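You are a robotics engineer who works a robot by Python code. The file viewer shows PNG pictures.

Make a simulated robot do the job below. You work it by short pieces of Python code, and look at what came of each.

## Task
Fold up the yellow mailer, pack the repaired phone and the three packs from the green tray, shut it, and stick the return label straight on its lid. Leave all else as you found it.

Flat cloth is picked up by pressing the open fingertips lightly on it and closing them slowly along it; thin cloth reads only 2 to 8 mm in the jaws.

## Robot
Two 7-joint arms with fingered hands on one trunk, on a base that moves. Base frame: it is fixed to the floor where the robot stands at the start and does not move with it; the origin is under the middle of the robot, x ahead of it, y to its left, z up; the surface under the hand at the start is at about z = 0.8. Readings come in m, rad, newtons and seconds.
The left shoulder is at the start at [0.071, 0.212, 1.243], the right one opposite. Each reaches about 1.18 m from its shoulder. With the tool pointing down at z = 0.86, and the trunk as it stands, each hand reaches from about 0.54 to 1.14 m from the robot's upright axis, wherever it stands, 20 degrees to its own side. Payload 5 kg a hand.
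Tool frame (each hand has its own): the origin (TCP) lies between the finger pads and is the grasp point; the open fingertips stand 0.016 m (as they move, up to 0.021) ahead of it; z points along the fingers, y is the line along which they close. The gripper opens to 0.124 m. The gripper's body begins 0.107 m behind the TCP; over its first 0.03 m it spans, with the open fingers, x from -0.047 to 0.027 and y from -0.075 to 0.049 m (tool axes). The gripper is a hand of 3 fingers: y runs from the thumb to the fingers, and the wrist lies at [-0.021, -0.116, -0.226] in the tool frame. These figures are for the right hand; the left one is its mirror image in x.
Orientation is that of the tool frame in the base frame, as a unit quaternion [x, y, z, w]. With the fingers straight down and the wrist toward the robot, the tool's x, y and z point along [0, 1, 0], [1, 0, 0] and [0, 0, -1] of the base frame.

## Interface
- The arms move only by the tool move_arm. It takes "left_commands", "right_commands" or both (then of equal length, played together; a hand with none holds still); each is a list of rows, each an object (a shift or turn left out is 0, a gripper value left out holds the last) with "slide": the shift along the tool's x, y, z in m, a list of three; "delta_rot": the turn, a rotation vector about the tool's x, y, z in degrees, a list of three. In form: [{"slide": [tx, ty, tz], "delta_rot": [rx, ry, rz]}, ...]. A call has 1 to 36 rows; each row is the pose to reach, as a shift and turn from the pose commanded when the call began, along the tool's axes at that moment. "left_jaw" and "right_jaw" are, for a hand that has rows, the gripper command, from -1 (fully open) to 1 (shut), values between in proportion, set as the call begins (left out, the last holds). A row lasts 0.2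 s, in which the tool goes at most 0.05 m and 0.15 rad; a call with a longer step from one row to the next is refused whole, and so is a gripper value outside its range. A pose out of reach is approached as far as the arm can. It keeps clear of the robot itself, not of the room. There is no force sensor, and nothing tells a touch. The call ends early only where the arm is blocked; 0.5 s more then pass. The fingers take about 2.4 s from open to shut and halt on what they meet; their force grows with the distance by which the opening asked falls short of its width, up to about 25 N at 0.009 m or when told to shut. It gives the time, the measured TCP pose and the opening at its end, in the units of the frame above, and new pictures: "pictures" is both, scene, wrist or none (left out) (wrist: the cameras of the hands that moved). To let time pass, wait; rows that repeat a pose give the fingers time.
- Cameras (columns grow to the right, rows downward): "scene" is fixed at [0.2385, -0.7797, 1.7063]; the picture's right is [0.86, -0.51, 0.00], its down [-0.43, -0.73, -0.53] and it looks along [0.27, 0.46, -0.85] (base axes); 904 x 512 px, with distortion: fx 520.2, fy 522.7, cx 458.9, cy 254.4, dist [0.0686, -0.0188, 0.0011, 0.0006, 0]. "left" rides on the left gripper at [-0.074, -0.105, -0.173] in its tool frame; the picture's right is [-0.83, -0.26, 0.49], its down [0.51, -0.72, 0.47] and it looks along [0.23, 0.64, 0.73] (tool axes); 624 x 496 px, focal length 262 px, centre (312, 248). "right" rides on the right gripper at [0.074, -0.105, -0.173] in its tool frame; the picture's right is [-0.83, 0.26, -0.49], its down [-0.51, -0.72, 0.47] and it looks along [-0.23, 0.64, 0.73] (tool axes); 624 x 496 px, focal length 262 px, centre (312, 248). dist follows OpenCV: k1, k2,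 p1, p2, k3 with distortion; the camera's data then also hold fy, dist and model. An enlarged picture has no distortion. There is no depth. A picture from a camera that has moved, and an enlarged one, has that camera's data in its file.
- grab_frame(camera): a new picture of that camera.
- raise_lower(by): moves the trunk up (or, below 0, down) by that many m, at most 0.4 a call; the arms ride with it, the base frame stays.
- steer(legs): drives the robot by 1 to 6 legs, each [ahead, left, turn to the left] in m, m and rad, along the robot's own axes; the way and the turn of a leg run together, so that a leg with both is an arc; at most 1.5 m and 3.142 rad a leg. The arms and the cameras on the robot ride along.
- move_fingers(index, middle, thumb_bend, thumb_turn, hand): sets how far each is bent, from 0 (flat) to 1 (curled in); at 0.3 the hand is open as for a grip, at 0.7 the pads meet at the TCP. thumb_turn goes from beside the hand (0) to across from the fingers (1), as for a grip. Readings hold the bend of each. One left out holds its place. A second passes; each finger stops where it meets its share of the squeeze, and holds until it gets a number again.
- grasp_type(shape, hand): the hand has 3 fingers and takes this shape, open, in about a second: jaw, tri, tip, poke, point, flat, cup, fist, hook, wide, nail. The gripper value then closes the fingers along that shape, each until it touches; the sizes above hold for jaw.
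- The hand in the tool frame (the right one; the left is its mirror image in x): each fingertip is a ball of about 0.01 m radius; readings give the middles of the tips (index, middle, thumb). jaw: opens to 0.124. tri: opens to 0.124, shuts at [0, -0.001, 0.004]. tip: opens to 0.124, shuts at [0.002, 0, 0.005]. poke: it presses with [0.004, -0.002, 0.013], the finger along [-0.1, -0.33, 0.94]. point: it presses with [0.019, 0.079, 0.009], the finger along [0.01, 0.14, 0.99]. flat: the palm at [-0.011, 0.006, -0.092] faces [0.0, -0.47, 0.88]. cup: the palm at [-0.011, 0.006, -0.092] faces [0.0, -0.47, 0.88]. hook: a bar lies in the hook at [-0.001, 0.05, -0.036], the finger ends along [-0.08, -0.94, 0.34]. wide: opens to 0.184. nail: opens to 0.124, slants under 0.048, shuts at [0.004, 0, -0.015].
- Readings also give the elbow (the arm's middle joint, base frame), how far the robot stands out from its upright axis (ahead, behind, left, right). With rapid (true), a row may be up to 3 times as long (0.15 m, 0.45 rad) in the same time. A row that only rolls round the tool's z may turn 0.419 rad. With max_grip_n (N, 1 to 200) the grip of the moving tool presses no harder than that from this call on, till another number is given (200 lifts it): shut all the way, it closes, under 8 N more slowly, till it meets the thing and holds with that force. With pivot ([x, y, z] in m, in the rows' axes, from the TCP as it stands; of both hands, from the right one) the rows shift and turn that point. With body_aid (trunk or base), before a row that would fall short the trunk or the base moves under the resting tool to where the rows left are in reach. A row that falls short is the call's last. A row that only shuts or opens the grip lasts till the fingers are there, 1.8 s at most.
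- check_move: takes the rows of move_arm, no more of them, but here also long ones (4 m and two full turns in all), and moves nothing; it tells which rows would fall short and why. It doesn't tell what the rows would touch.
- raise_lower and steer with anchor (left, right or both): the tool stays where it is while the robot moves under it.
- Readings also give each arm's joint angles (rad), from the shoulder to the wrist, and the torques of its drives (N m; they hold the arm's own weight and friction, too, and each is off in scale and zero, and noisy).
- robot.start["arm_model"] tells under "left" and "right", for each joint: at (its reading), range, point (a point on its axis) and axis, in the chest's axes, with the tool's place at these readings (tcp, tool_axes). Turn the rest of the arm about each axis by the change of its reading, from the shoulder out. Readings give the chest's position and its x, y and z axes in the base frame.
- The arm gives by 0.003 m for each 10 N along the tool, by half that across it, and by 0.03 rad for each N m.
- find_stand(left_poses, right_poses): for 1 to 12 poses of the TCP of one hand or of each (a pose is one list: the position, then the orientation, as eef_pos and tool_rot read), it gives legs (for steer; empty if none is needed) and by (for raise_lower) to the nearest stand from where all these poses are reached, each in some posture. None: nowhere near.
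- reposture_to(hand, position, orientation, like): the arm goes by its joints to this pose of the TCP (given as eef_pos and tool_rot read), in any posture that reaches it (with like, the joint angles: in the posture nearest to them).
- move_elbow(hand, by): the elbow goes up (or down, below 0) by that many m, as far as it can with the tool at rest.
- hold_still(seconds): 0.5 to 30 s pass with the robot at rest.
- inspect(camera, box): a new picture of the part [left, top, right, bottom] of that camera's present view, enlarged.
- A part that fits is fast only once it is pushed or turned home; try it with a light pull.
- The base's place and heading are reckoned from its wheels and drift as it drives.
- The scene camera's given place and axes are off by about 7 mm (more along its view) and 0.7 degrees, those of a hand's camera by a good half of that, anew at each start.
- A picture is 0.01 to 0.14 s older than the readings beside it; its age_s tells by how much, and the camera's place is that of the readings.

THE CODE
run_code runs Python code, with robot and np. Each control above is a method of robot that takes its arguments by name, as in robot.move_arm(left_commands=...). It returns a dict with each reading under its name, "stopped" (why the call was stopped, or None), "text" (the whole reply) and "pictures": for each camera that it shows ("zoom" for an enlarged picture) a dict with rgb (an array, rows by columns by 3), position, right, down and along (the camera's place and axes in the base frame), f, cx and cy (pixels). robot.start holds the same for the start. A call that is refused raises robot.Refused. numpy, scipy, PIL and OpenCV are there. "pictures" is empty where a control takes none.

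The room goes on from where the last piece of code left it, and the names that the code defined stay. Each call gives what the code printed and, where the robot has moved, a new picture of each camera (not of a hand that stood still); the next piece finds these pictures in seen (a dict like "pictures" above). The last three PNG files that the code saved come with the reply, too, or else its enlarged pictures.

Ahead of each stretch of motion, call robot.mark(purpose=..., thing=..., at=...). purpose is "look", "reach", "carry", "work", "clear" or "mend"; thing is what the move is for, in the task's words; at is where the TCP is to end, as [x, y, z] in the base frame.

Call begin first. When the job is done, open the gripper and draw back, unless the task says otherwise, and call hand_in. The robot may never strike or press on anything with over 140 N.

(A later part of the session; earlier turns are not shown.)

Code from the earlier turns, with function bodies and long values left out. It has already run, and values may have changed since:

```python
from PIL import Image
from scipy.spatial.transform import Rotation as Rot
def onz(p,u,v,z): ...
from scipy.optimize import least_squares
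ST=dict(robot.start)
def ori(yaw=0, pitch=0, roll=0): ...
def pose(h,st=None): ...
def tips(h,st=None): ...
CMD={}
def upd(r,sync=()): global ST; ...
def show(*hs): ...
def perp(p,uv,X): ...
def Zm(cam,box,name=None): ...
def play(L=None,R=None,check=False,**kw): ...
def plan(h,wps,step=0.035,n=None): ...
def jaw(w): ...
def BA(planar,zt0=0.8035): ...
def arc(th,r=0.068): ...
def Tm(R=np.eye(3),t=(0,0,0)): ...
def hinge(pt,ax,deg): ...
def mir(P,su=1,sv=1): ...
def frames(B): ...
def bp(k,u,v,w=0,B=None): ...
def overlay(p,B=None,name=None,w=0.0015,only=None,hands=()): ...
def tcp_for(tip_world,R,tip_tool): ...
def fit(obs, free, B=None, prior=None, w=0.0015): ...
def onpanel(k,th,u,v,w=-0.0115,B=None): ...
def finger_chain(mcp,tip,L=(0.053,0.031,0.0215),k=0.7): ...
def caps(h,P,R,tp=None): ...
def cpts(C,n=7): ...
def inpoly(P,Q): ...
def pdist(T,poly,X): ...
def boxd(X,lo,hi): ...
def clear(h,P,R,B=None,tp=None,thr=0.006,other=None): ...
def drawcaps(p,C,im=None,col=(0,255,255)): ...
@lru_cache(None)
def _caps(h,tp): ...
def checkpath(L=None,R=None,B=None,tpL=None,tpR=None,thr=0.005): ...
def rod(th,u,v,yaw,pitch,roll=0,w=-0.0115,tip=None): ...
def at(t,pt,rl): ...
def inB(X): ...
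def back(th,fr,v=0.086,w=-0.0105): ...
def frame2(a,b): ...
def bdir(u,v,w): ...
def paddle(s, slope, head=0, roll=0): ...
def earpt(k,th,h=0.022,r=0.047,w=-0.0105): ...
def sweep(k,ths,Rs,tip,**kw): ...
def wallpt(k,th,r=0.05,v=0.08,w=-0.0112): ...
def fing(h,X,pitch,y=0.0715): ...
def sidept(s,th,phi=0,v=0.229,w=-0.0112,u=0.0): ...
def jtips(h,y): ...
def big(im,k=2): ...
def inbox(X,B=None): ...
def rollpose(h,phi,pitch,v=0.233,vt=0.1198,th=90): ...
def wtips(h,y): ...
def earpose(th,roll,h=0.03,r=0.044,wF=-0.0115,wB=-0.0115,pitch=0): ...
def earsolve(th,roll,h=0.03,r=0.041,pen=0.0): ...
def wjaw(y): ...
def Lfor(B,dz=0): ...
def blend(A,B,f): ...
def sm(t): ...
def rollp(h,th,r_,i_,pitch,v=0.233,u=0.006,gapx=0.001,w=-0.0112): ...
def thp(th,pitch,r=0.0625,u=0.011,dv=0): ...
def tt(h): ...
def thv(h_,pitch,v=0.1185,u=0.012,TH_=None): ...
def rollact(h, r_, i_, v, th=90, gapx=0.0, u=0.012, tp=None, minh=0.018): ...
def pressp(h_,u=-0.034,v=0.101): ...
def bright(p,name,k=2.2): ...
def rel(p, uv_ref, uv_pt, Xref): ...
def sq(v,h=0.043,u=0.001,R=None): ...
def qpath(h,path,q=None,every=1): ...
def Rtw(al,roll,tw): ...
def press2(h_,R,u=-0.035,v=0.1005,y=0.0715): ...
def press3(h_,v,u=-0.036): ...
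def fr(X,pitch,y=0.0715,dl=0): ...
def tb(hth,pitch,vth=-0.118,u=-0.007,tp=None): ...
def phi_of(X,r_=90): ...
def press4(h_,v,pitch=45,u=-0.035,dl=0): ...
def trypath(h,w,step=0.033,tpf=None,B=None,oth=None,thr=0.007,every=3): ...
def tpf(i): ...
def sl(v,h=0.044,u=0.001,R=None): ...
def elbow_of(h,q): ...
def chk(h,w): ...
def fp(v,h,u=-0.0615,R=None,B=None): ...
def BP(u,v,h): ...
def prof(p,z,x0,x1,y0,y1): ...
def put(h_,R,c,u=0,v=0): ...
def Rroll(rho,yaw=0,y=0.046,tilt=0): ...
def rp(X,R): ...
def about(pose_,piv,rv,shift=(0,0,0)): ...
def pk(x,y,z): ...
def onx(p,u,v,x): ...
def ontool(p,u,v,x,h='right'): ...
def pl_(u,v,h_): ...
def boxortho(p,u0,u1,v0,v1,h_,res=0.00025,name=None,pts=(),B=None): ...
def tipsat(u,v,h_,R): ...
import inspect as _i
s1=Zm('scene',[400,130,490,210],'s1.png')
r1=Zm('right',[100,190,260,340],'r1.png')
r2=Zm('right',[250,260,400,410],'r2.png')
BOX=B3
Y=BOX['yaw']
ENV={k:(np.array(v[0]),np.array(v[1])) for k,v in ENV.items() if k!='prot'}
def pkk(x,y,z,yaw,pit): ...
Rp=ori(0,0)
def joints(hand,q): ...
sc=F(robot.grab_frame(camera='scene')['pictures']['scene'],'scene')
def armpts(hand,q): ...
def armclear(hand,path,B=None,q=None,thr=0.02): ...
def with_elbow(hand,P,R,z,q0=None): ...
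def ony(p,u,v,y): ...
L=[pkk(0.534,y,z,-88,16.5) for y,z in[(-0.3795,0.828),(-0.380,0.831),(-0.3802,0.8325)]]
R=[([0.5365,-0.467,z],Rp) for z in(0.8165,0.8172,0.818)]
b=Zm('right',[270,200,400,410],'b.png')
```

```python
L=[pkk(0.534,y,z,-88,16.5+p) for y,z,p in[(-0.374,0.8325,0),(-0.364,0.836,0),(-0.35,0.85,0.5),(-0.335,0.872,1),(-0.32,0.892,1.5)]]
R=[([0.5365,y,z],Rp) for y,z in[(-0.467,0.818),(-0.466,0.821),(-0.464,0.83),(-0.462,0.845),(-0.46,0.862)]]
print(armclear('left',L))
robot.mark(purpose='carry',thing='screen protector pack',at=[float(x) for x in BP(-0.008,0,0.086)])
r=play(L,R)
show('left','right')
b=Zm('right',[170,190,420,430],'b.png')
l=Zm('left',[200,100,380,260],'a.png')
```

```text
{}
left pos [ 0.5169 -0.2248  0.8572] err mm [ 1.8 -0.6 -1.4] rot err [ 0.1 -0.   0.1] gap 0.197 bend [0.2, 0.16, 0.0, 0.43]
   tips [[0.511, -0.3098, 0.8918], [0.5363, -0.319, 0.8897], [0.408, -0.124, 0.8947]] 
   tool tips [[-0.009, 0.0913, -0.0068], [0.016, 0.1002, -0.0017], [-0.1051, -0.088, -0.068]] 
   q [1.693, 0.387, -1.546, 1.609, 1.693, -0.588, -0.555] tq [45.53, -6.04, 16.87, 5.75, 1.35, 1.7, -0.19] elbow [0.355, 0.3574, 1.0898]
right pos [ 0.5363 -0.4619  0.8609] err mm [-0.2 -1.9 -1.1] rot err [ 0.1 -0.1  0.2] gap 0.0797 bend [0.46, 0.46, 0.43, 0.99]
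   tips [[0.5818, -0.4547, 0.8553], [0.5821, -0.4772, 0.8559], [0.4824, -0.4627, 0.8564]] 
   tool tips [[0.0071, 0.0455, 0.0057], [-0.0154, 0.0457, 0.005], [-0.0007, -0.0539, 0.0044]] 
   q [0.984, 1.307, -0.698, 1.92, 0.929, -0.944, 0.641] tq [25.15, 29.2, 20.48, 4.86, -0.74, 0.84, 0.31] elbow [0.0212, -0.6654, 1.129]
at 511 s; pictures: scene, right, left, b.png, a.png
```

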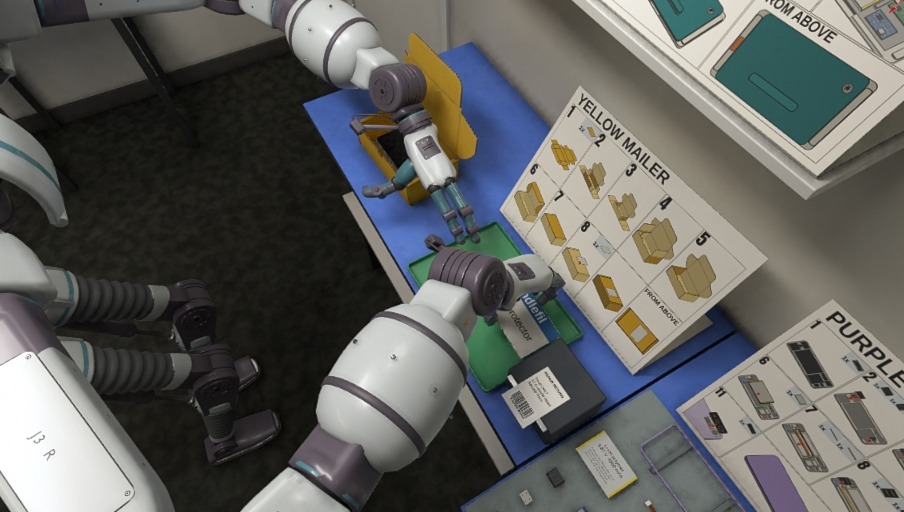

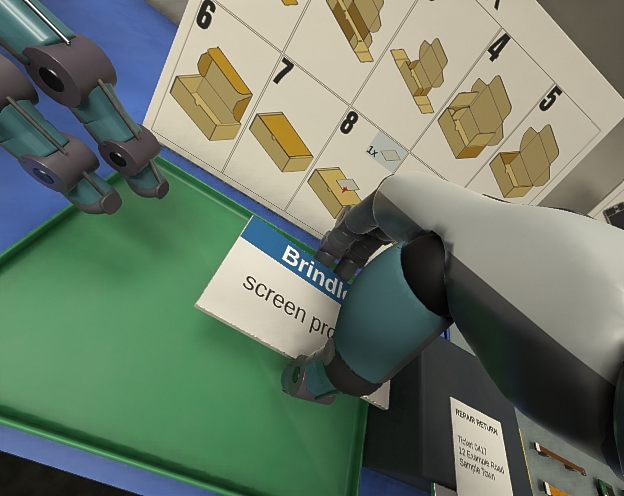

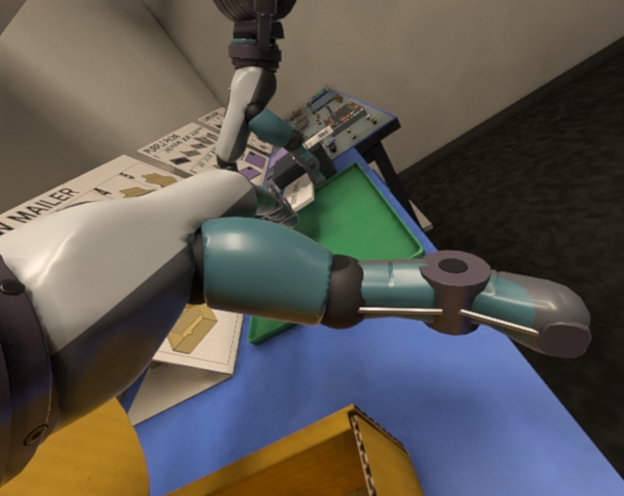

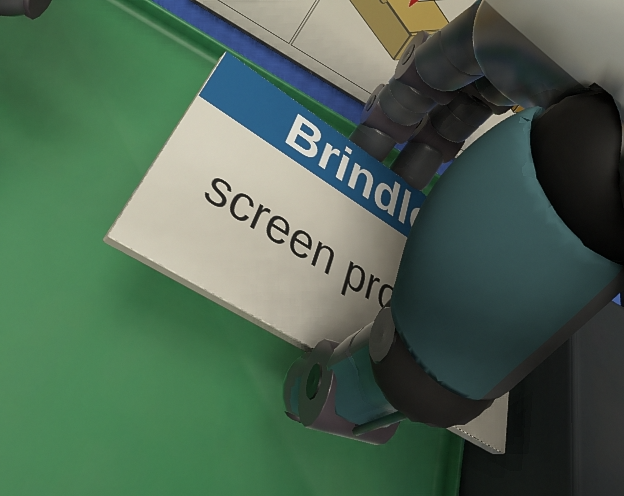

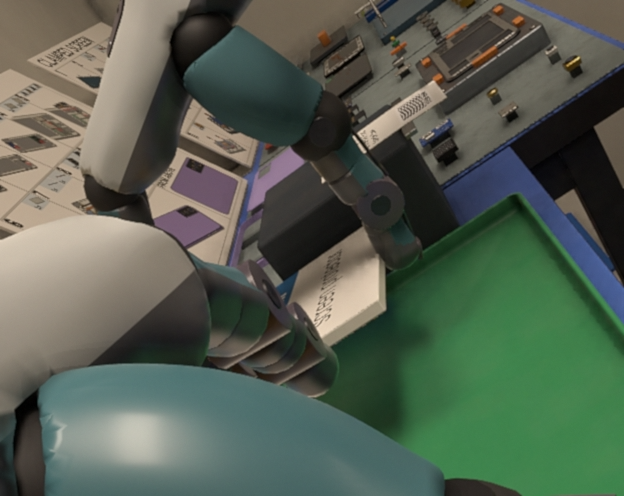

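```python
Pm,Rm=pose('right')
pts=[(b,(0.042,0.084),(222,52)),(b,(-0.042,0.084),(104,236)),(b,(-0.042,-0.084),(506,450)),(l,(-0.042,0.084),(379,296))]
def f(x):
    Rx=Rot.from_euler('xyz',x[3:],degrees=True).as_matrix();r=[]
    for p,(a_,b_),px in pts: r+=list(perp(p,px,x[:3]+Rx@[a_,b_,0])*1000)
    return np.r_[r,0.1*x[4],(x[0]-0.532)*500]
s=least_squares(f,np.r_[0.532,-0.464,0.858,6,0,0]);print(s.x.round(4),s.fun.round(1))
Rx=Rot.from_euler('xyz',s.x[3:],degrees=True).as_matrix()
cpr=Rm.T@(s.x[:3]-Pm);Rpr=Rm.T@Rx;print(cpr.round(4))
```

```text
[ 0.5338 -0.4638  0.8605  6.8096  0.2371  0.9644] [-0.4 -0.3 -0.4  1.6 -0.   0.4 -1.6  0.4  0.   0.9]
[-0.0019 -0.0025  0.0004]
at 511 s; pictures: none, as the robot has not moved
```

```python
i1=boxortho(r1,-0.07,0.07,-0.02,0.11,0.0366,res=0.0003)
i2=boxortho(r2,-0.07,0.07,-0.11,0.02,0.0366,res=0.0003)
i3=boxortho(s1,-0.07,0.07,-0.11,0.11,0.0366,res=0.0003)
Image.fromarray(np.hstack([i1,i2])).save('a.png');Image.fromarray(i3).save('b.png')
```

```text
at 511 s; pictures: a.png, b.png
```

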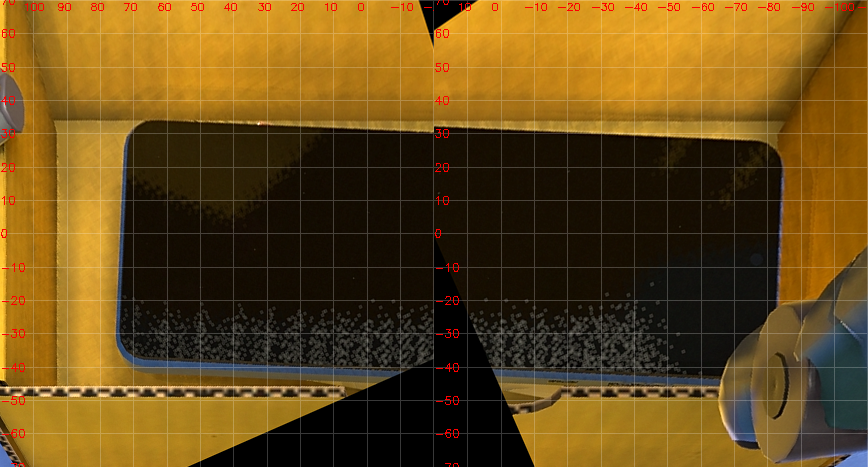

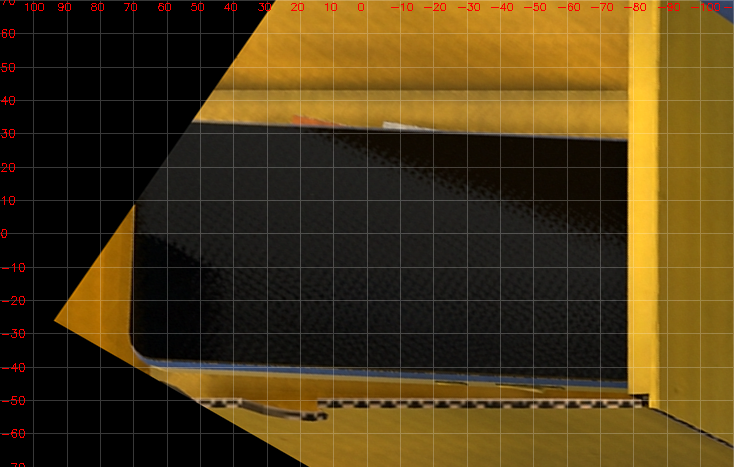

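```python
print(ST['left_shape'],ST['right_shape'])
print(onz(sc,500,210,0.8005).round(4),onz(sc,636,376,0.8005).round(4),[ony(sc,581,86,y).round(4).tolist() for y in(-0.23,-0.237,-0.245)])
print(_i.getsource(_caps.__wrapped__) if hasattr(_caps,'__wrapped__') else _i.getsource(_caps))
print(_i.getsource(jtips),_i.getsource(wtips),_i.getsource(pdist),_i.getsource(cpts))
```

```text
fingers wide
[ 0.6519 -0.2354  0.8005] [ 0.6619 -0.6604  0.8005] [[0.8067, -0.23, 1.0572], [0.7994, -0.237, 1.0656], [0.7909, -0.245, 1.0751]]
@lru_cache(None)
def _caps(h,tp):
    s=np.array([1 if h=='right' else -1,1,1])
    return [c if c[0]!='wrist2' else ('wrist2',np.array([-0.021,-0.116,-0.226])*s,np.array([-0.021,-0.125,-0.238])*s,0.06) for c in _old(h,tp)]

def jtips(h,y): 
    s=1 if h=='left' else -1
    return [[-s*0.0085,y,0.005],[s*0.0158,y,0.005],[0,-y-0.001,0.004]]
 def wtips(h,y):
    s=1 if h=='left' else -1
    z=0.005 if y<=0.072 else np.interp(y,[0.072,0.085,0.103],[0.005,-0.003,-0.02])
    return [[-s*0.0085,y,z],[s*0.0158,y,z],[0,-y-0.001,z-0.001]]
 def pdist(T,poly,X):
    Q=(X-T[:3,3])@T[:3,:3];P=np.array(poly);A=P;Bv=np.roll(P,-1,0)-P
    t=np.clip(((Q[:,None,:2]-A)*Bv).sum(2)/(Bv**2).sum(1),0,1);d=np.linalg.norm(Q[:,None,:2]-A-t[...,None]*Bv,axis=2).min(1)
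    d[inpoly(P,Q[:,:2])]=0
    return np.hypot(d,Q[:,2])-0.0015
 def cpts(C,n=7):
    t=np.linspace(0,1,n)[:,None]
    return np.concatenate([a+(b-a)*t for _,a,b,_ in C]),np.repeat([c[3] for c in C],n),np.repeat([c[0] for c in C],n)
at 511 s; pictures: none, as the robot has not moved
```

```python
ENV.pop('card',None)
for i,z in enumerate(np.arange(0.80,1.07,0.03)): ENV['card%d'%i]=(np.array([0.652+(z-0.8)*0.556,-0.66,z]),np.array([0.86,-0.235,z+0.03]))
def inb(X): T=frames(BOX)['base'];return (np.asarray(X)-T[:3,3])@T[:3,:3]
def protc(P,R):
    return np.array([inb(P+R@(cpr+Rpr@[a_,b_,c_])) for c_ in(0,-0.0053) for a_ in(0.042,-0.042) for b_ in(0.084,-0.084)])
for c in caps('right',np.zeros(3),np.eye(3)): print(c[0],c[1].round(3),c[2].round(3),c[3])
for pit,rol,hh in[(6,20,0.092),(4,20,0.090),(2,20,0.088)]:
    Rq=ori(Y-1,pit,rol);Pq=tcp_for(BP(-0.008,-0.009,hh),Rq,cpr)
    print(pit,rol,'corners',protc(Pq,Rq)[4:].round(4).tolist(),'tips',[inb(Pq+Rq@t).round(4).tolist() for t in ST['right_fingertips']])
    print('  PIP',inb(Pq+Rq@[-0.016,0.0457+0.034,-0.045]).round(4),inb(Pq+Rq@[0.012,0.0457+0.025,-0.04]).round(4),clear('right',Pq,Rq,thr=0.012))
print([inb(bp('lid',0.1295+d,0,0.0015)).round(4).tolist() for d in(0.0,0.05,0.07)])
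```

```text
idx1 [ 0.009  0.039 -0.096] [ 0.008  0.055 -0.046] 0.012
idx2 [ 0.008  0.055 -0.046] [ 0.007  0.053 -0.015] 0.0115
idx3 [ 0.007  0.053 -0.015] [0.007 0.046 0.006] 0.0103
mid1 [-0.016  0.039 -0.096] [-0.016  0.056 -0.046] 0.012
mid2 [-0.016  0.056 -0.046] [-0.016  0.054 -0.015] 0.0115
mid3 [-0.016  0.054 -0.015] [-0.015  0.046  0.005] 0.0103
th1 [ 0.    -0.042 -0.118] [-0.    -0.049 -0.08 ] 0.019
th1b [ 0.    -0.042 -0.118] [-0.    -0.053 -0.063] 0.0155
th2 [-0.    -0.053 -0.063] [-0.001 -0.058 -0.022] 0.0125
th3 [-0.001 -0.058 -0.022] [-0.001 -0.054  0.004] 0.0108
palm [ 0.01   0.028 -0.104] [ 0.002 -0.06  -0.152] 0.021
palm [-0.017  0.028 -0.104] [-0.025 -0.06  -0.152] 0.021
wrist [-0.021 -0.078 -0.175] [-0.021 -0.116 -0.226] 0.04
wrist2 [-0.021 -0.116 -0.226] [-0.021 -0.125 -0.238] 0.06
cam [ 0.077 -0.114 -0.184] [ 0.078 -0.118 -0.188] 0.025
cam [ 0.077 -0.114 -0.184] [ 0.   -0.11 -0.22] 0.014
6 20 corners [[0.0335, 0.0669, 0.129], [0.0351, -0.0833, 0.0538], [-0.05, 0.0701, 0.1208], [-0.0484, -0.0801, 0.0456]] tips [[0.0404, -0.0013, 0.0948], [0.0402, -0.0227, 0.0878], [-0.0586, -0.0038, 0.0836]]
  PIP [ 0.0684 -0.042   0.1376] [ 0.0605 -0.0135  0.1417] {'th3~F': 4.7}
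4 20 corners [[0.0338, 0.0673, 0.1257], [0.0348, -0.0828, 0.0503], [-0.05, 0.0695, 0.1202], [-0.049, -0.0806, 0.0449]] tips [[0.0404, -0.0007, 0.0912], [0.0402, -0.0221, 0.0842], [-0.0589, -0.0044, 0.0833]]
  PIP [ 0.0703 -0.0411  0.1331] [ 0.0622 -0.0127  0.1374] {'th3~F': 4.2, 'mid2~lid': 11.1}
2 20 corners [[0.034, 0.0678, 0.1224], [0.0343, -0.0823, 0.0469], [-0.0499, 0.069, 0.1196], [-0.0496, -0.0811, 0.0442]] tips [[0.0403, -0.0001, 0.0876], [0.0401, -0.0215, 0.0806], [-0.0592, -0.005, 0.0829]]
  PIP [ 0.072  -0.0401  0.1285] [ 0.0637 -0.0119  0.1331] {'th3~F': 3.6, 'idx2~lid': 11.3, 'mid1~lid': 11.1, 'mid2~lid': 10.0, 'mid3~lid': 11.2}
[[0.0657, -0.0, 0.0679], [0.0707, -0.0, 0.1177], [0.0728, 0.0, 0.1376]]
at 511 s; pictures: none, as the robot has not moved
```

```python
def prp(u,v,h_,pit,rol,yaw=None):
    Rq=ori(Y-1 if yaw is None else yaw,pit,rol);return (tcp_for(BP(u,v,h_),Rq,cpr),Rq)
wr=[([0.53,-0.43,0.90],ori(0,1,0)),([0.515,-0.30,0.93],ori(1,3,3)),prp(-0.025,-0.12,0.135,4,8),prp(-0.016,-0.012,0.125,4,12)]
wl=[pkk(0.525,-0.25,0.925,-86,19),pkk(0.515,-0.05,0.935,-80,19),pkk(0.515,0.17,0.94,-65,19)]
L=plan('left',wl,n=14);R=plan('right',wr,n=16)
checkpath(L,R,thr=0.012);print(armclear('left',L),armclear('right',R))
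for i,p in enumerate(R): c=protc(*p)[4:];print(i,c[:,1].min().round(3),c[:,1].max().round(3),c[[1,3],2].min().round(3),c[[0,2],2].min().round(3),end=' | ')
play(L,R,check=True);qpath('left',L,every=5);qpath('right',R,every=5)
```

```text
{} {}
0 -0.517 -0.345 0.059 0.079 | 1 -0.503 -0.331 0.077 0.097 | 2 -0.479 -0.308 0.085 0.106 | 3 -0.451 -0.28 0.091 0.113 | 4 -0.421 -0.25 0.096 0.121 | 5 -0.389 -0.219 0.102 0.129 | 6 -0.355 -0.186 0.106 0.135 | 7 -0.321 -0.153 0.106 0.138 | 8 -0.286 -0.12 0.106 0.141 | 9 -0.253 -0.087 0.106 0.144 | 10 -0.22 -0.056 0.106 0.147 | 11 -0.189 -0.025 0.104 0.148 | 12 -0.16 0.003 0.1 0.147 | 13 -0.133 0.029 0.096 0.146 | 14 -0.11 0.051 0.093 0.145 | 15 -0.091 0.07 0.09 0.144 | every row is in reach
left fingertips at the last pose, as now bent (base frame): [[0.487, 0.169, 0.941], [0.516, 0.17, 0.94], [0.321, 0.301, 0.941]]
right fingertips at the last pose, as now bent (base frame): [[0.576, -0.017, 0.927], [0.578, -0.041, 0.922], [0.477, -0.03, 0.92]]
0 [ 1.7   0.44 -1.54  1.67  1.69 -0.58 -0.54] 0.0
5 [ 1.68  0.81 -1.49  1.91  1.77 -0.59 -0.6 ] 0.0
10 [ 1.59  1.2  -1.41  2.03  1.96 -0.57 -0.8 ] 0.0
13 [ 1.54  1.36 -1.37  2.03  2.09 -0.55 -0.93] 0.0
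0 [ 1.    1.31 -0.69  1.96  0.92 -0.98  0.67] 0.0
5 [ 1.08  1.18 -0.69  2.16  0.8  -1.2   0.86] 0.0
10 [ 1.2   0.86 -0.79  2.2   0.66 -1.41  0.99] 0.0
15 [ 1.24  0.62 -0.88  2.15  0.52 -1.5   1.11] 0.0
at 511 s; pictures: scene
```

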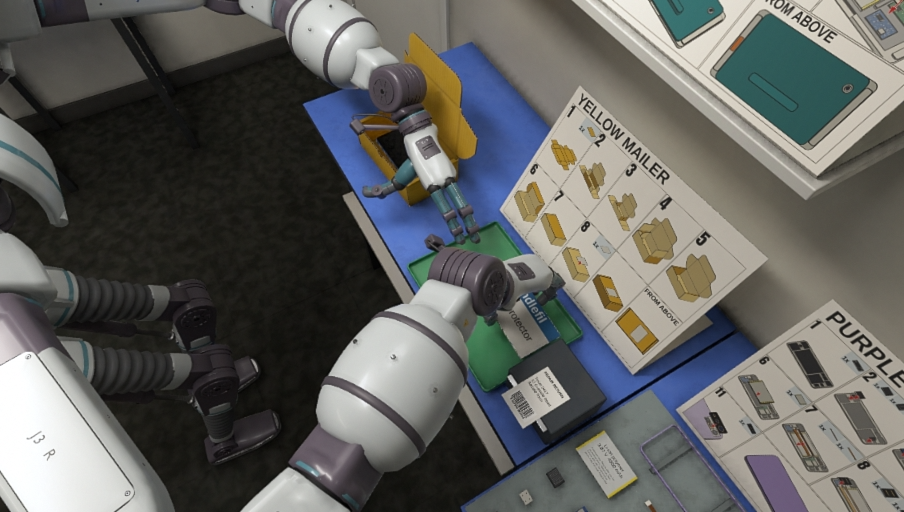

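```python
robot.mark(purpose='carry',thing='screen protector pack',at=[float(x) for x in R[-1][0]])
r=play(L,R)
show('left','right')
b=Zm('right',[100,130,440,450],'b.png')
l=Zm('scene',[330,40,520,220],'a.png')
```

```text
left pos [0.4613 0.2487 0.9053] err mm [ 0.8 -1.6  0.4] rot err [ 0.1 -0.  -0. ] gap 0.197 bend [0.2, 0.16, 0.0, 0.43]
   tips [[0.4886, 0.1686, 0.9413], [0.5158, 0.169, 0.94], [0.3216, 0.2998, 0.941]] 
   tool tips [[-0.009, 0.0913, -0.0068], [0.0158, 0.1013, -0.002], [-0.1051, -0.088, -0.068]] 
   q [1.511, 1.353, -1.346, 2.032, 2.072, -0.557, -0.913] tq [26.72, 8.57, 16.97, 3.35, 1.64, 1.4, -0.09] elbow [0.0503, 0.6679, 1.1812]
right pos [ 0.5306 -0.0305  0.9265] err mm [ 0.1 -3.  -1.4] rot err [-0.  -0.4  0. ] gap 0.0788 bend [0.46, 0.46, 0.43, 1.0]
   tips [[0.5759, -0.0203, 0.9258], [0.5774, -0.0424, 0.9218], [0.4767, -0.033, 0.9182]] 
   tool tips [[0.0071, 0.0455, 0.0057], [-0.0154, 0.0457, 0.005], [-0.001, -0.0544, 0.0041]] 
   q [1.232, 0.627, -0.885, 2.149, 0.52, -1.485, 1.105] tq [34.38, 7.22, 15.48, 9.64, -1.07, 1.16, 0.16] elbow [0.2173, -0.4712, 0.9701]
at 515 s; pictures: scene, right, left, b.png, a.png
```

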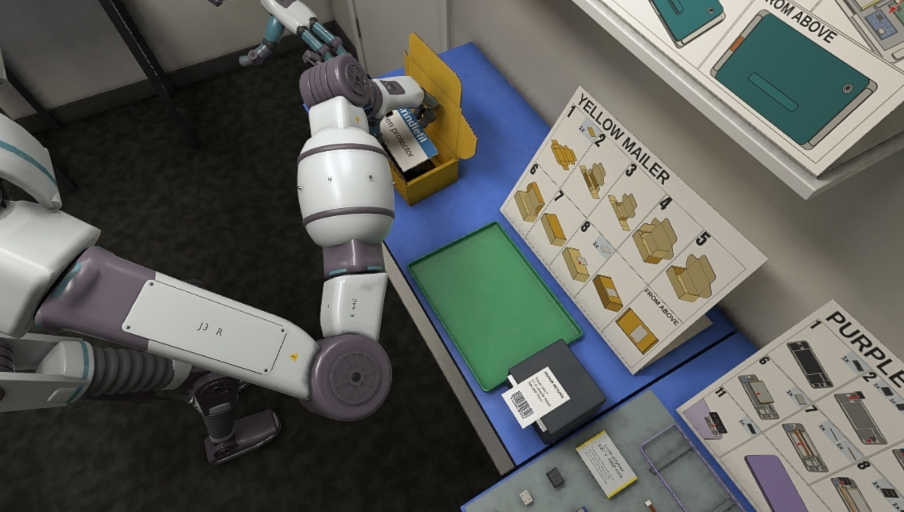

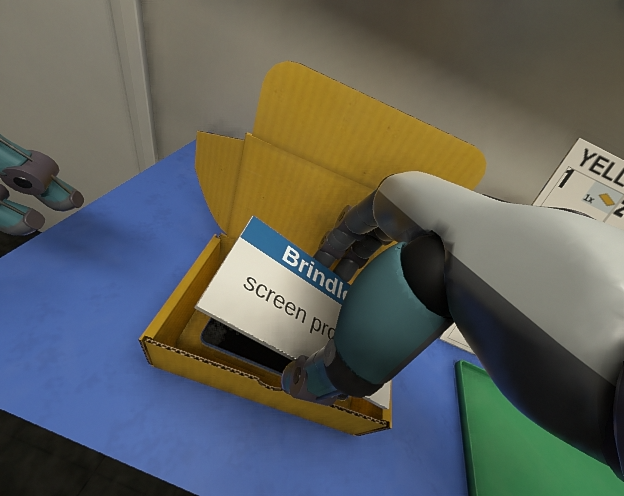

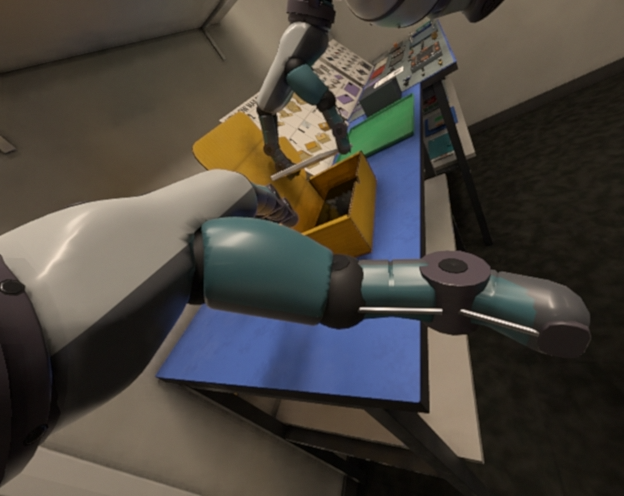

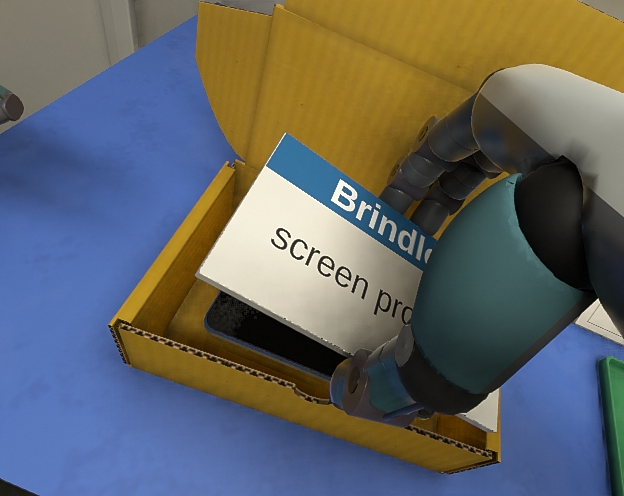

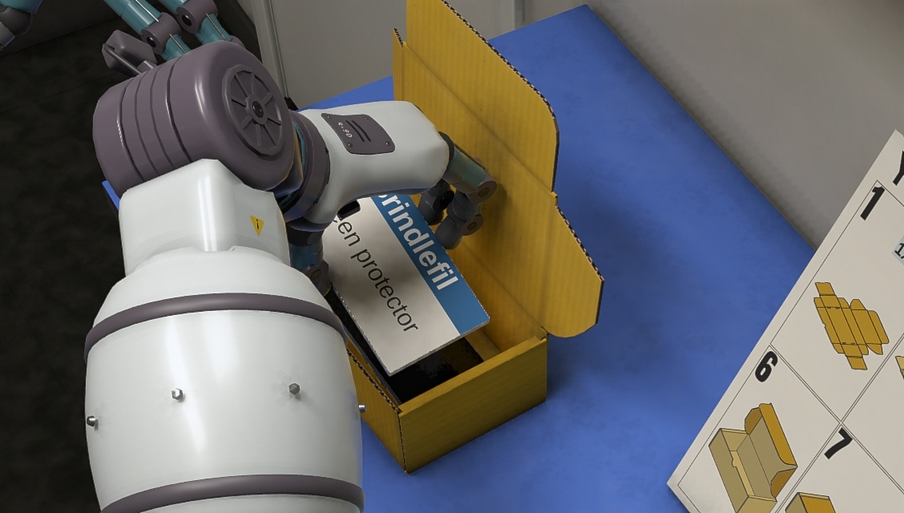

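```python
def Rsw(s,rol=55,yo=0): return ori(Y+yo,0,-s*rol)
def sw(s,u,v,h_,gap=0.06,rol=55,yo=0):
    R=Rsw(s,rol,yo);return (tcp_for(BP(u,s*v,h_),R,[0,-(0.0105+gap/2),0.004]),R)
wl=[(np.array([0.52,0.25,0.93]),ori(-35,10,-25)),sw(1,0.10,0.205,0.135)]
wr=[prp(-0.011,-0.008,0.106,4,18),prp(-0.008,-0.0065,0.0905,4,21)]
L=plan('left',wl,n=16);R=plan('right',wr,n=6)
checkpath(L,R,tpL=jtips('left',0.055),thr=0.008);print(armclear('left',L),armclear('right',R))
play(L,R,check=True);qpath('left',L,every=5);qpath('right',R,every=5);print(protc(*R[-1])[4:].round(4))
```

```text
5 {'R': {'th3~F': 5.6}}
6 {'R': {'th3~F': 5.6}}
7 {'R': {'th3~F': 5.6}}
8 {'R': {'th3~F': 5.6}}
9 {'R': {'th3~F': 5.6}}
10 {'R': {'th3~F': 5.6}}
11 {'R': {'th3~F': 5.6}}
12 {'R': {'th3~F': 5.6}}
13 {'R': {'th3~F': 5.6}}
14 {'R': {'th3~F': 5.6}}
15 {'R': {'th3~F': 5.6}}
{} {}
every row is in reach
left fingertips at the last pose, as now bent (base frame): [[0.759, 0.208, 0.951], [0.768, 0.219, 0.928], [0.581, 0.19, 1.064]]
right fingertips at the last pose, as now bent (base frame): [[0.584, -0.011, 0.894], [0.585, -0.034, 0.886], [0.485, -0.023, 0.885]]
0 [ 1.52  1.35 -1.35  2.02  2.07 -0.56 -0.85] 0.0
5 [ 1.63  1.3  -1.41  1.95  1.93 -0.57 -0.27] 0.0
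10 [ 1.66  1.18 -1.45  1.8   1.92 -0.44  0.22] 0.0
15 [ 1.73  1.08 -1.56  1.69  1.8  -0.26  0.72] 0.0
0 [ 1.22  0.63 -0.88  2.14  0.53 -1.47  1.11] 0.0
5 [ 1.13  0.65 -0.84  2.11  0.54 -1.29  1.13] 0.0
[[ 0.0338  0.0692  0.1275]
 [ 0.0348 -0.0796  0.0496]
 [-0.05    0.0715  0.1221]
 [-0.049  -0.0773  0.0441]]
at 515 s; pictures: scene
```

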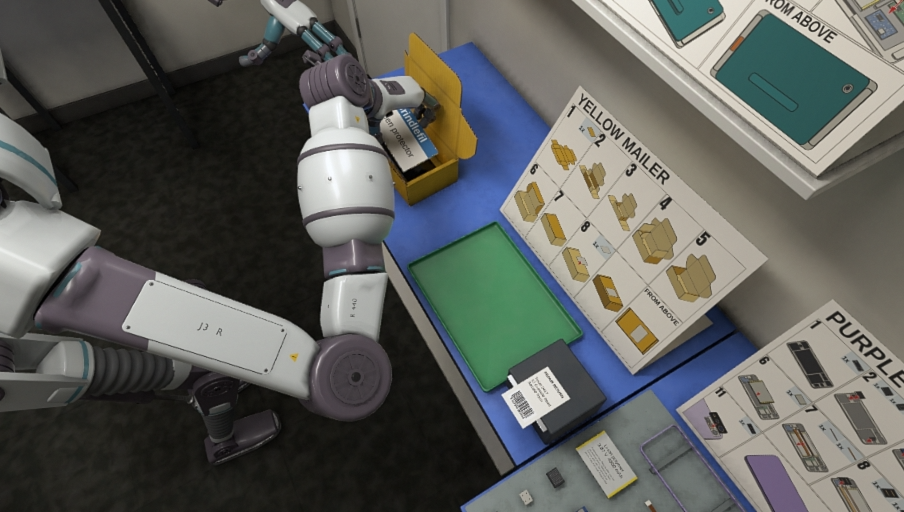

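```python
R=plan('right',wr,n=9)
L=plan('left',wl,n=14)
robot.mark(purpose='carry',thing='screen protector pack',at=[float(x) for x in R[-1][0]])
r=play(L,R,left_jaw=jaw(0.06))
show('left','right');print(ST['left_shape'])
print(protc(*pose('right'))[4:].round(4),[inb(t).round(4) for t in tips('right')])
b=Zm('right',[100,130,440,450],'b.png')
l=Zm('scene',[360,90,490,210],'a.png')
```

```text
left pos [0.6688 0.2028 0.9385] err mm [ 1.3  0.7 -0.8] rot err [-0.2 -0.1  0.3] gap 0.0891 bend [0.41, 0.41, 0.41, 0.99]
   tips [[0.7236, 0.1981, 0.9429], [0.7229, 0.2111, 0.9234], [0.6132, 0.1953, 0.9356]] 
   tool tips [[-0.0088, 0.0542, 0.005], [0.0147, 0.0546, 0.0054], [0.0006, -0.056, 0.0041]] 
   q [1.751, 1.072, -1.6, 1.684, 1.829, -0.234, 0.705] tq [39.11, 0.54, 20.04, 2.42, 0.6, 2.2, -0.69] elbow [0.1765, 0.6151, 1.1714]
right pos [ 0.5372 -0.022   0.8939] err mm [-0.8 -0.4  0.2] rot err [ 0.1 -0.1  0.3] gap 0.0814 bend [0.46, 0.47, 0.42, 0.99]
   tips [[0.5824, -0.0116, 0.8942], [0.5839, -0.0328, 0.8868], [0.4839, -0.0224, 0.8867]] 
   tool tips [[0.0071, 0.0455, 0.0057], [-0.0154, 0.0457, 0.005], [0.0002, -0.0536, 0.0039]] 
   q [1.124, 0.653, -0.841, 2.103, 0.539, -1.279, 1.127] tq [32.4, 8.41, 16.16, 10.86, -0.9, 1.06, 0.22] elbow [0.1816, -0.4816, 0.9456]
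wide
[[ 0.0325  0.069   0.1279]
 [ 0.0343 -0.0797  0.0498]
 [-0.0513  0.071   0.1223]
 [-0.0495 -0.0777  0.0441]] [array([0.0395, 0.0017, 0.0922]), array([ 0.0394, -0.0196,  0.0848]), array([-0.0595, -0.0017,  0.0847])]
at 519 s; pictures: scene, right, left, b.png, a.png
```

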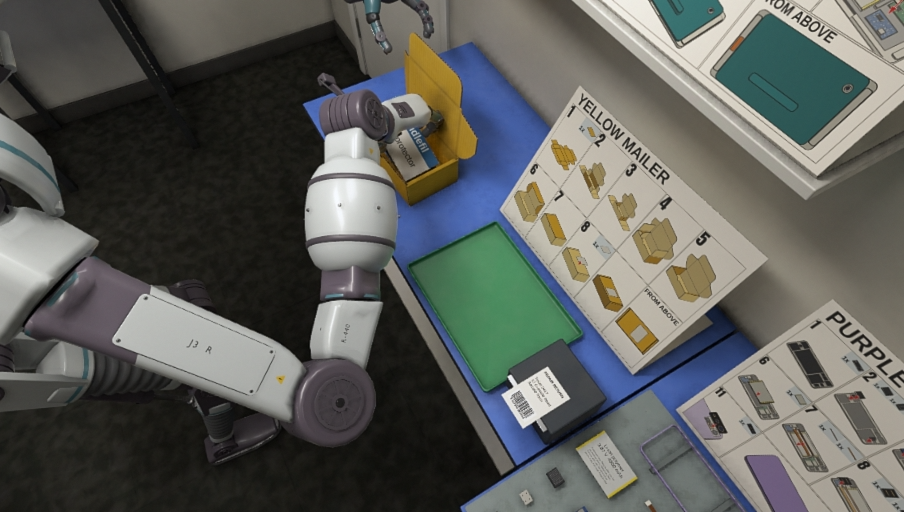

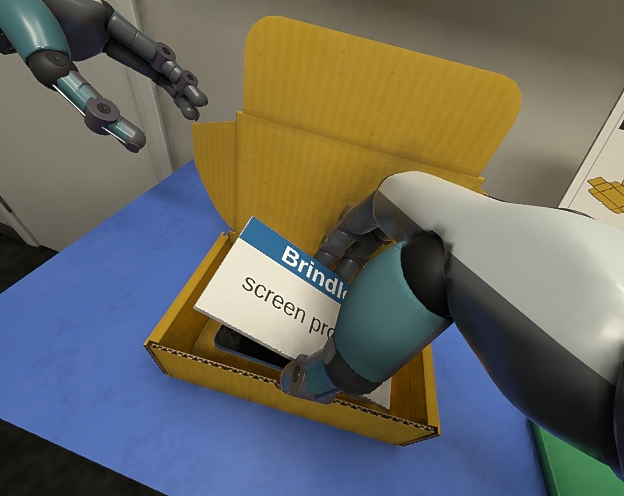

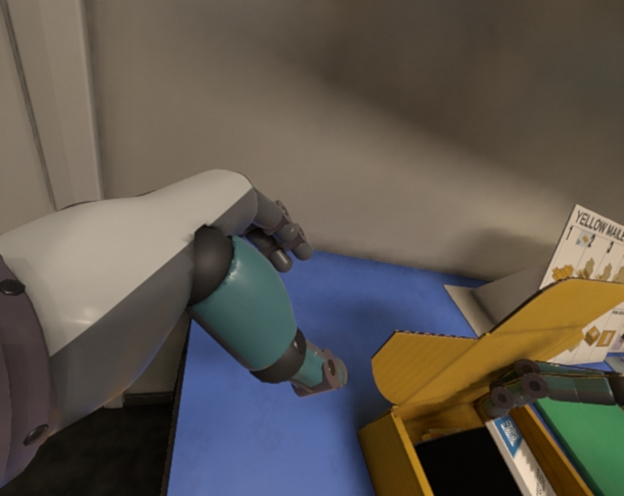

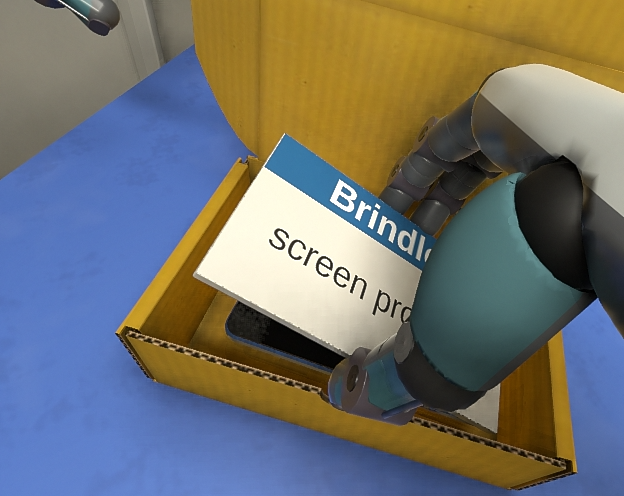

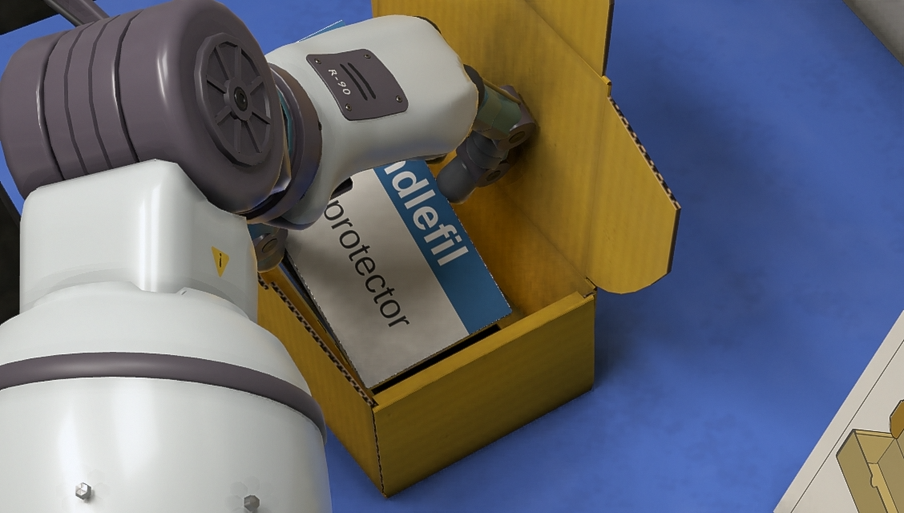

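```python
R=plan('right',[prp(-0.0075,-0.009,0.0868,4,22.5)],n=3)
print(protc(*R[-1])[4:].round(4))
r=play(None,R)
robot.mark(purpose='clear',thing='screen protector pack',at=[float(x) for x in R[-1][0]])
r=upd(robot.move_fingers(index=0.445,middle=0.445,thumb_bend=0.39,hand='right'))
show('right')
b=Zm('right',[100,130,470,460],'b.png')
l=Zm('scene',[360,90,490,210],'a.png')
```

```text
[[ 0.0343  0.0657  0.1258]
 [ 0.0353 -0.081   0.044 ]
 [-0.0495  0.0682  0.1204]
 [-0.0485 -0.0786  0.0385]]
right pos [ 0.5398 -0.0252  0.8902] err mm [ 1.1 -1.1  0.2] rot err [0.2 0.1 0.2] gap 0.0928 bend [0.44, 0.46, 0.37, 0.99]
   tips [[0.5889, -0.014, 0.8921], [0.5864, -0.0359, 0.8823], [0.4822, -0.0281, 0.8825]] 
   tool tips [[0.0083, 0.0495, 0.0048], [-0.0155, 0.0456, 0.0052], [-0.0024, -0.058, 0.0034]] 
   q [1.11, 0.66, -0.829, 2.096, 0.555, -1.25, 1.127] tq [32.85, 7.78, 15.82, 10.38, -0.61, 1.23, 0.22] elbow [0.1808, -0.484, 0.9448]
at 521 s; pictures: scene, right, b.png, a.png
```

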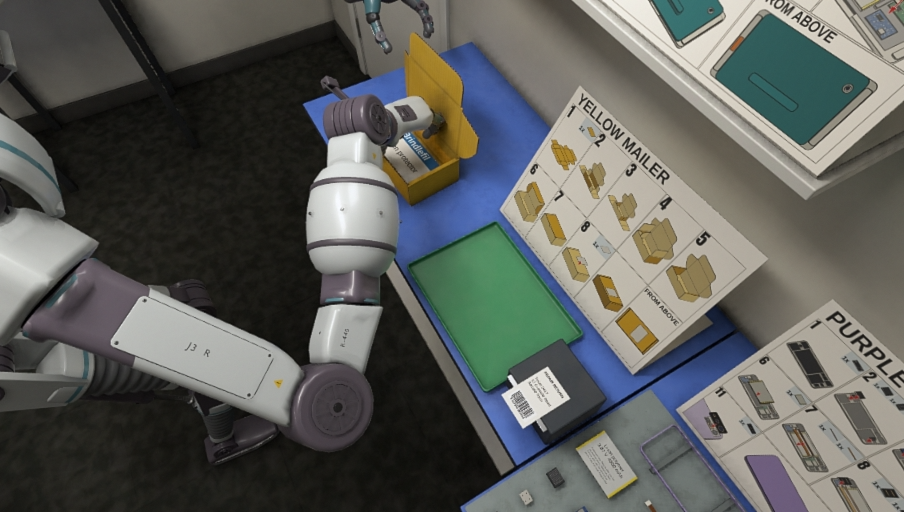

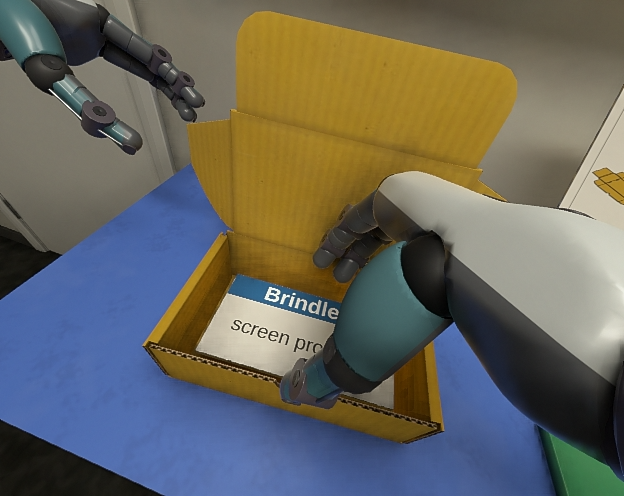

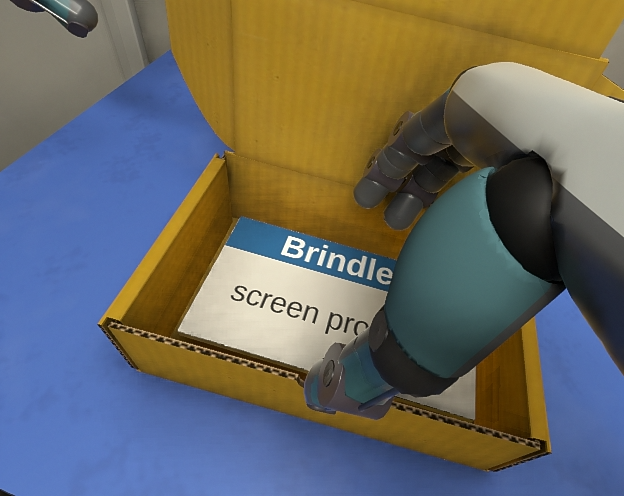

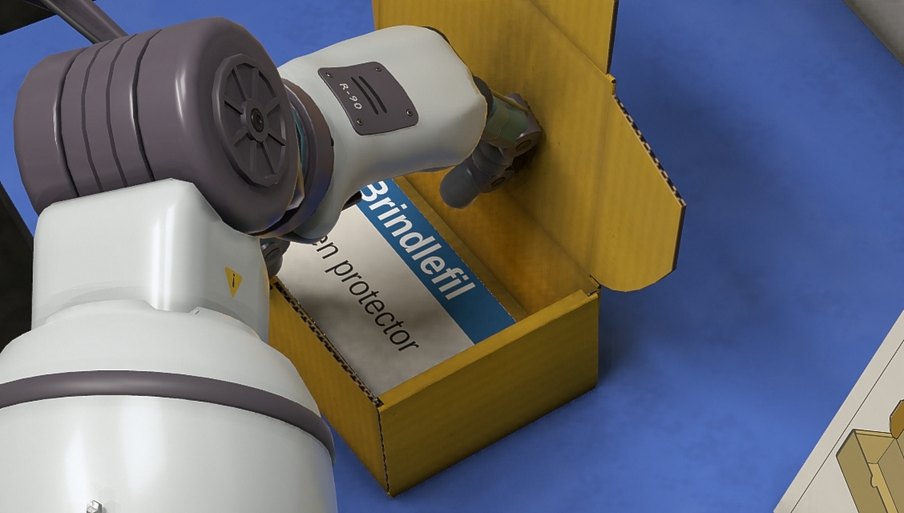

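```python
def oc(p,side,fb,tb,px,py):
    s=1 if side=='L' else -1
    return (p,'o'+side,0.063*(1 if fb=='b' else -1),s*(0.1775 if tb=='t' else 0.1065),px,py,-0.0015)
obs=[oc(l,'R','f','b',391,496),oc(l,'R','f','t',381,408),oc(l,'R','b','b',597,386),oc(l,'R','b','t',599,293),oc(b,'L','f','b',136,371),oc(b,'L','f','t',99,323),oc(b,'L','b','t',218,153),oc(b,'R','f','t',550,453),oc(b,'R','f','b',494,471),
(l,'dR',0.2215,-0.156,682,205,0.0015),(l,'dR',0.181,-0.156,671,270,0.0015),(l,'lid',0.2485,-0.0975,615,76,0)]
BOX=fit(obs,['x','y','yaw','lid']);Y=BOX['yaw']
boxortho(b,-0.07,0.07,-0.11,0.11,0.042,res=0.0003,name='a.png');boxortho(l,-0.07,0.07,-0.11,0.11,0.042,res=0.0003,name='b.png');
```

```text
{'x': 0.5445, 'y': -0.0179, 'yaw': 5.0242, 'lid': -1.5853} res mm [1.4 0.6 0.7 1.  0.4 0.8 2.  1.7 2.2 1.  1.6 2.6]
at 521 s; pictures: a.png, b.png
```

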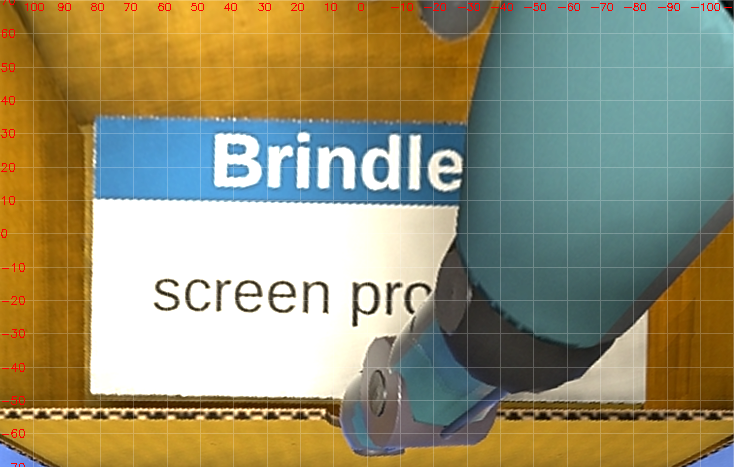

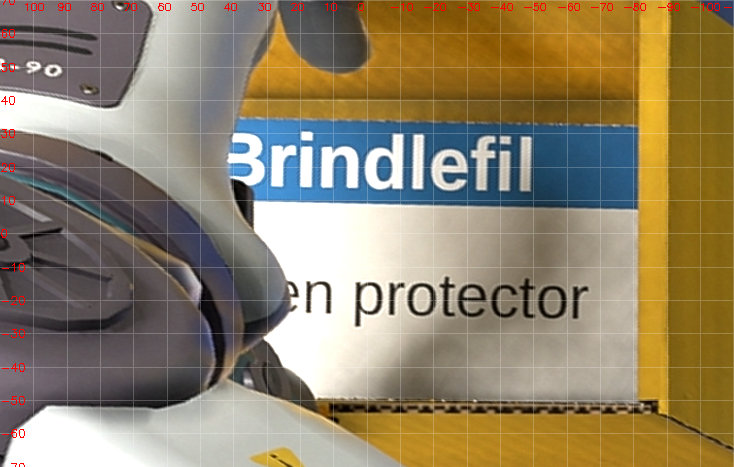

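```python
def hd(s,u,v,h_,y=0.0375,rol=55):
    R=Rsw(s,rol);return (tcp_for(BP(u,s*v,h_),R,[s*0.0155,y,0.005]),R)
G=0.057
wr=[(CMD['right'][0]+[-0.008,-0.002,0.016],ori(Y,3,26)),hd(-1,0.0,0.09,0.108,rol=46),hd(-1,-0.01,0.105,0.092),hd(-1,-0.01,0.105,0.083)]
wl=[sw(1,0.121,0.18,0.13,G),sw(1,0.121,0.14,0.127,G)]
R=plan('right',wr,n=10);L=[CMD['left']]*2+plan('left',wl,n=6)
checkpath(L,R,tpL=wtips('left',0.039),tpR=wtips('right',0.0375),thr=0.008);print(armclear('left',L),armclear('right',R))
play(L,R,check=True);q=qpath('left',L,every=5);qpath('right',R,every=5)
qpath('left',[sw(1,u,v,0.127,G) for u,v in[(0.075,0.142),(0.036,0.137),(0.021,0.108),(0.028,0.068)]],q)
```

```text
6 {'L': {'th3~dL': 5.8}}
7 {'L': {'th2~dL': 0.6, 'th3~dL': 1.7}}
8 {'L': {'th2~dL': 0.6, 'th3~dL': 1.7}}
9 {'L': {'th2~dL': 0.6, 'th3~dL': 1.7}, 'R': {'mid3~oR': 2.1, 'mid3~rR': 2.0, 'mid3~iR': 2.6}}
{} {}
every row is in reach
left fingertips at the last pose, as now bent (base frame): [[0.746, 0.134, 0.935], [0.745, 0.148, 0.916], [0.636, 0.13, 0.929]]
right fingertips at the last pose, as now bent (base frame): [[0.554, -0.109, 0.904], [0.552, -0.123, 0.885], [0.448, -0.125, 0.896]]
0 [ 1.76  1.08 -1.6   1.69  1.82 -0.24  0.71] 0.0
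5 [ 1.83  0.99 -1.71  1.66  1.6  -0.18  0.98] 0.0
7 [ 1.82  0.96 -1.69  1.66  1.41 -0.19  1.17] 0.0
0 [ 1.11  0.68 -0.81  2.11  0.61 -1.23  1.12] 0.0
5 [ 0.95  0.88 -0.63  2.09  1.02 -0.88  1.  ] 0.0
9 [ 0.8   0.94 -0.56  2.03  1.31 -0.64  0.8 ] 0.0
0 [ 1.69  1.03 -1.55  1.8   1.14 -0.25  1.39] 0.0
1 [ 1.59  1.07 -1.45  1.9   0.95 -0.31  1.53] 0.0
2 [ 1.52  1.04 -1.37  1.95  0.82 -0.38  1.64] 0.0
3 [ 1.5   0.96 -1.33  1.93  0.75 -0.44  1.7 ] 0.0
at 521 s; pictures: scene
```

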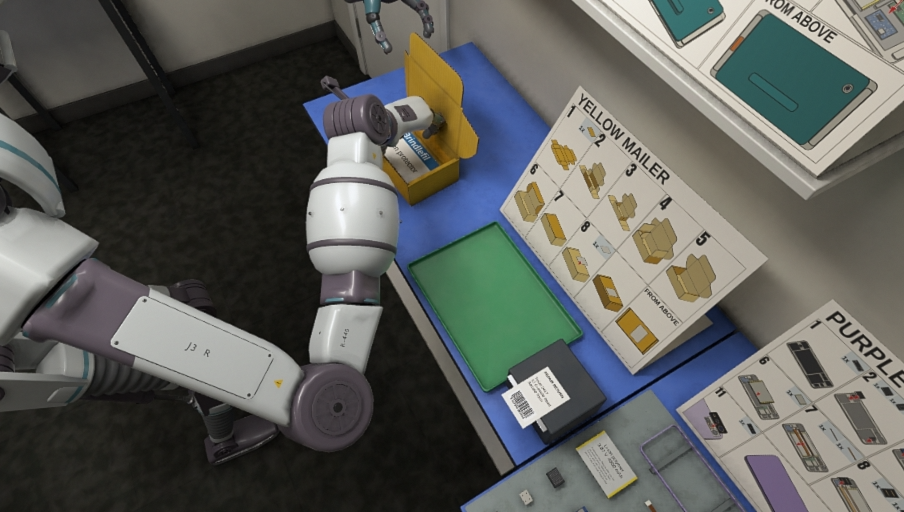

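```python
for rol,yo in[(48,0),(45,0),(48,8)]:
    print(rol,yo)
    pth=[sw(1,u,v,0.127,G,rol,yo) for u,v in[(0.124,0.18),(0.124,0.14),(0.075,0.142),(0.036,0.137),(0.021,0.108),(0.028,0.068)]]
    qpath('left',pth)
    print([clear('left',*p,{**BOX,'dL':a_,'lid':ld},wtips('left',0.039),0.012) for p,a_,ld in[(pth[1],-25,-1),(pth[4],90,8),(pth[5],150,3)]])
```

```text
48 0
0 [ 1.79  1.   -1.61  1.67  1.41 -0.33  1.07] 0.0001
1 [ 1.77  0.95 -1.57  1.68  1.24 -0.37  1.25] 0.0
2 [ 1.7   1.02 -1.51  1.82  1.06 -0.4   1.4 ] 0.0
3 [ 1.64  1.06 -1.46  1.93  0.92 -0.44  1.53] 0.0
4 [ 1.6   1.03 -1.42  1.97  0.81 -0.5   1.63] 0.0
5 [ 1.59  0.95 -1.4   1.95  0.75 -0.56  1.68] 0.0
[{'th2~dL': 2.4, 'th3~dL': 4.1}, {'th3~dL': -1.8}, {'th3~dL': 9.3}]
45 0
0 [ 1.79  1.   -1.59  1.68  1.33 -0.39  1.12] 0.0001
1 [ 1.77  0.94 -1.56  1.69  1.19 -0.43  1.27] 0.0
2 [ 1.72  1.01 -1.52  1.83  1.03 -0.46  1.41] 0.0
3 [ 1.67  1.05 -1.48  1.94  0.91 -0.5   1.52] 0.0
4 [ 1.63  1.02 -1.45  1.98  0.81 -0.56  1.62] 0.0
5 [ 1.63  0.94 -1.43  1.96  0.76 -0.61  1.67] 0.0
[{'th2~dL': 1.8, 'th3~dL': 3.5}, {'th3~dL': -1.8}, {'th3~dL': 9.3}]
48 8
0 [ 1.58  1.01 -1.33  1.75  0.99 -0.48  1.45] 0.0001
1 [ 1.56  0.95 -1.31  1.76  0.89 -0.53  1.54] 0.0
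2 [ 1.5   1.01 -1.27  1.89  0.78 -0.57  1.65] 0.0
3 [ 1.44  1.05 -1.24  2.    0.69 -0.61  1.74] 0.0
4 [ 1.42  1.01 -1.22  2.04  0.61 -0.67  1.8 ] 0.0
5 [ 1.43  0.93 -1.22  2.01  0.57 -0.73  1.83] 0.0
[{'th2~dL': -0.6, 'th3~dL': 1.1}, {'th3~dL': -1.9}, {'th3~dL': 9.2}]
at 521 s; pictures: none, as the robot has not moved
```

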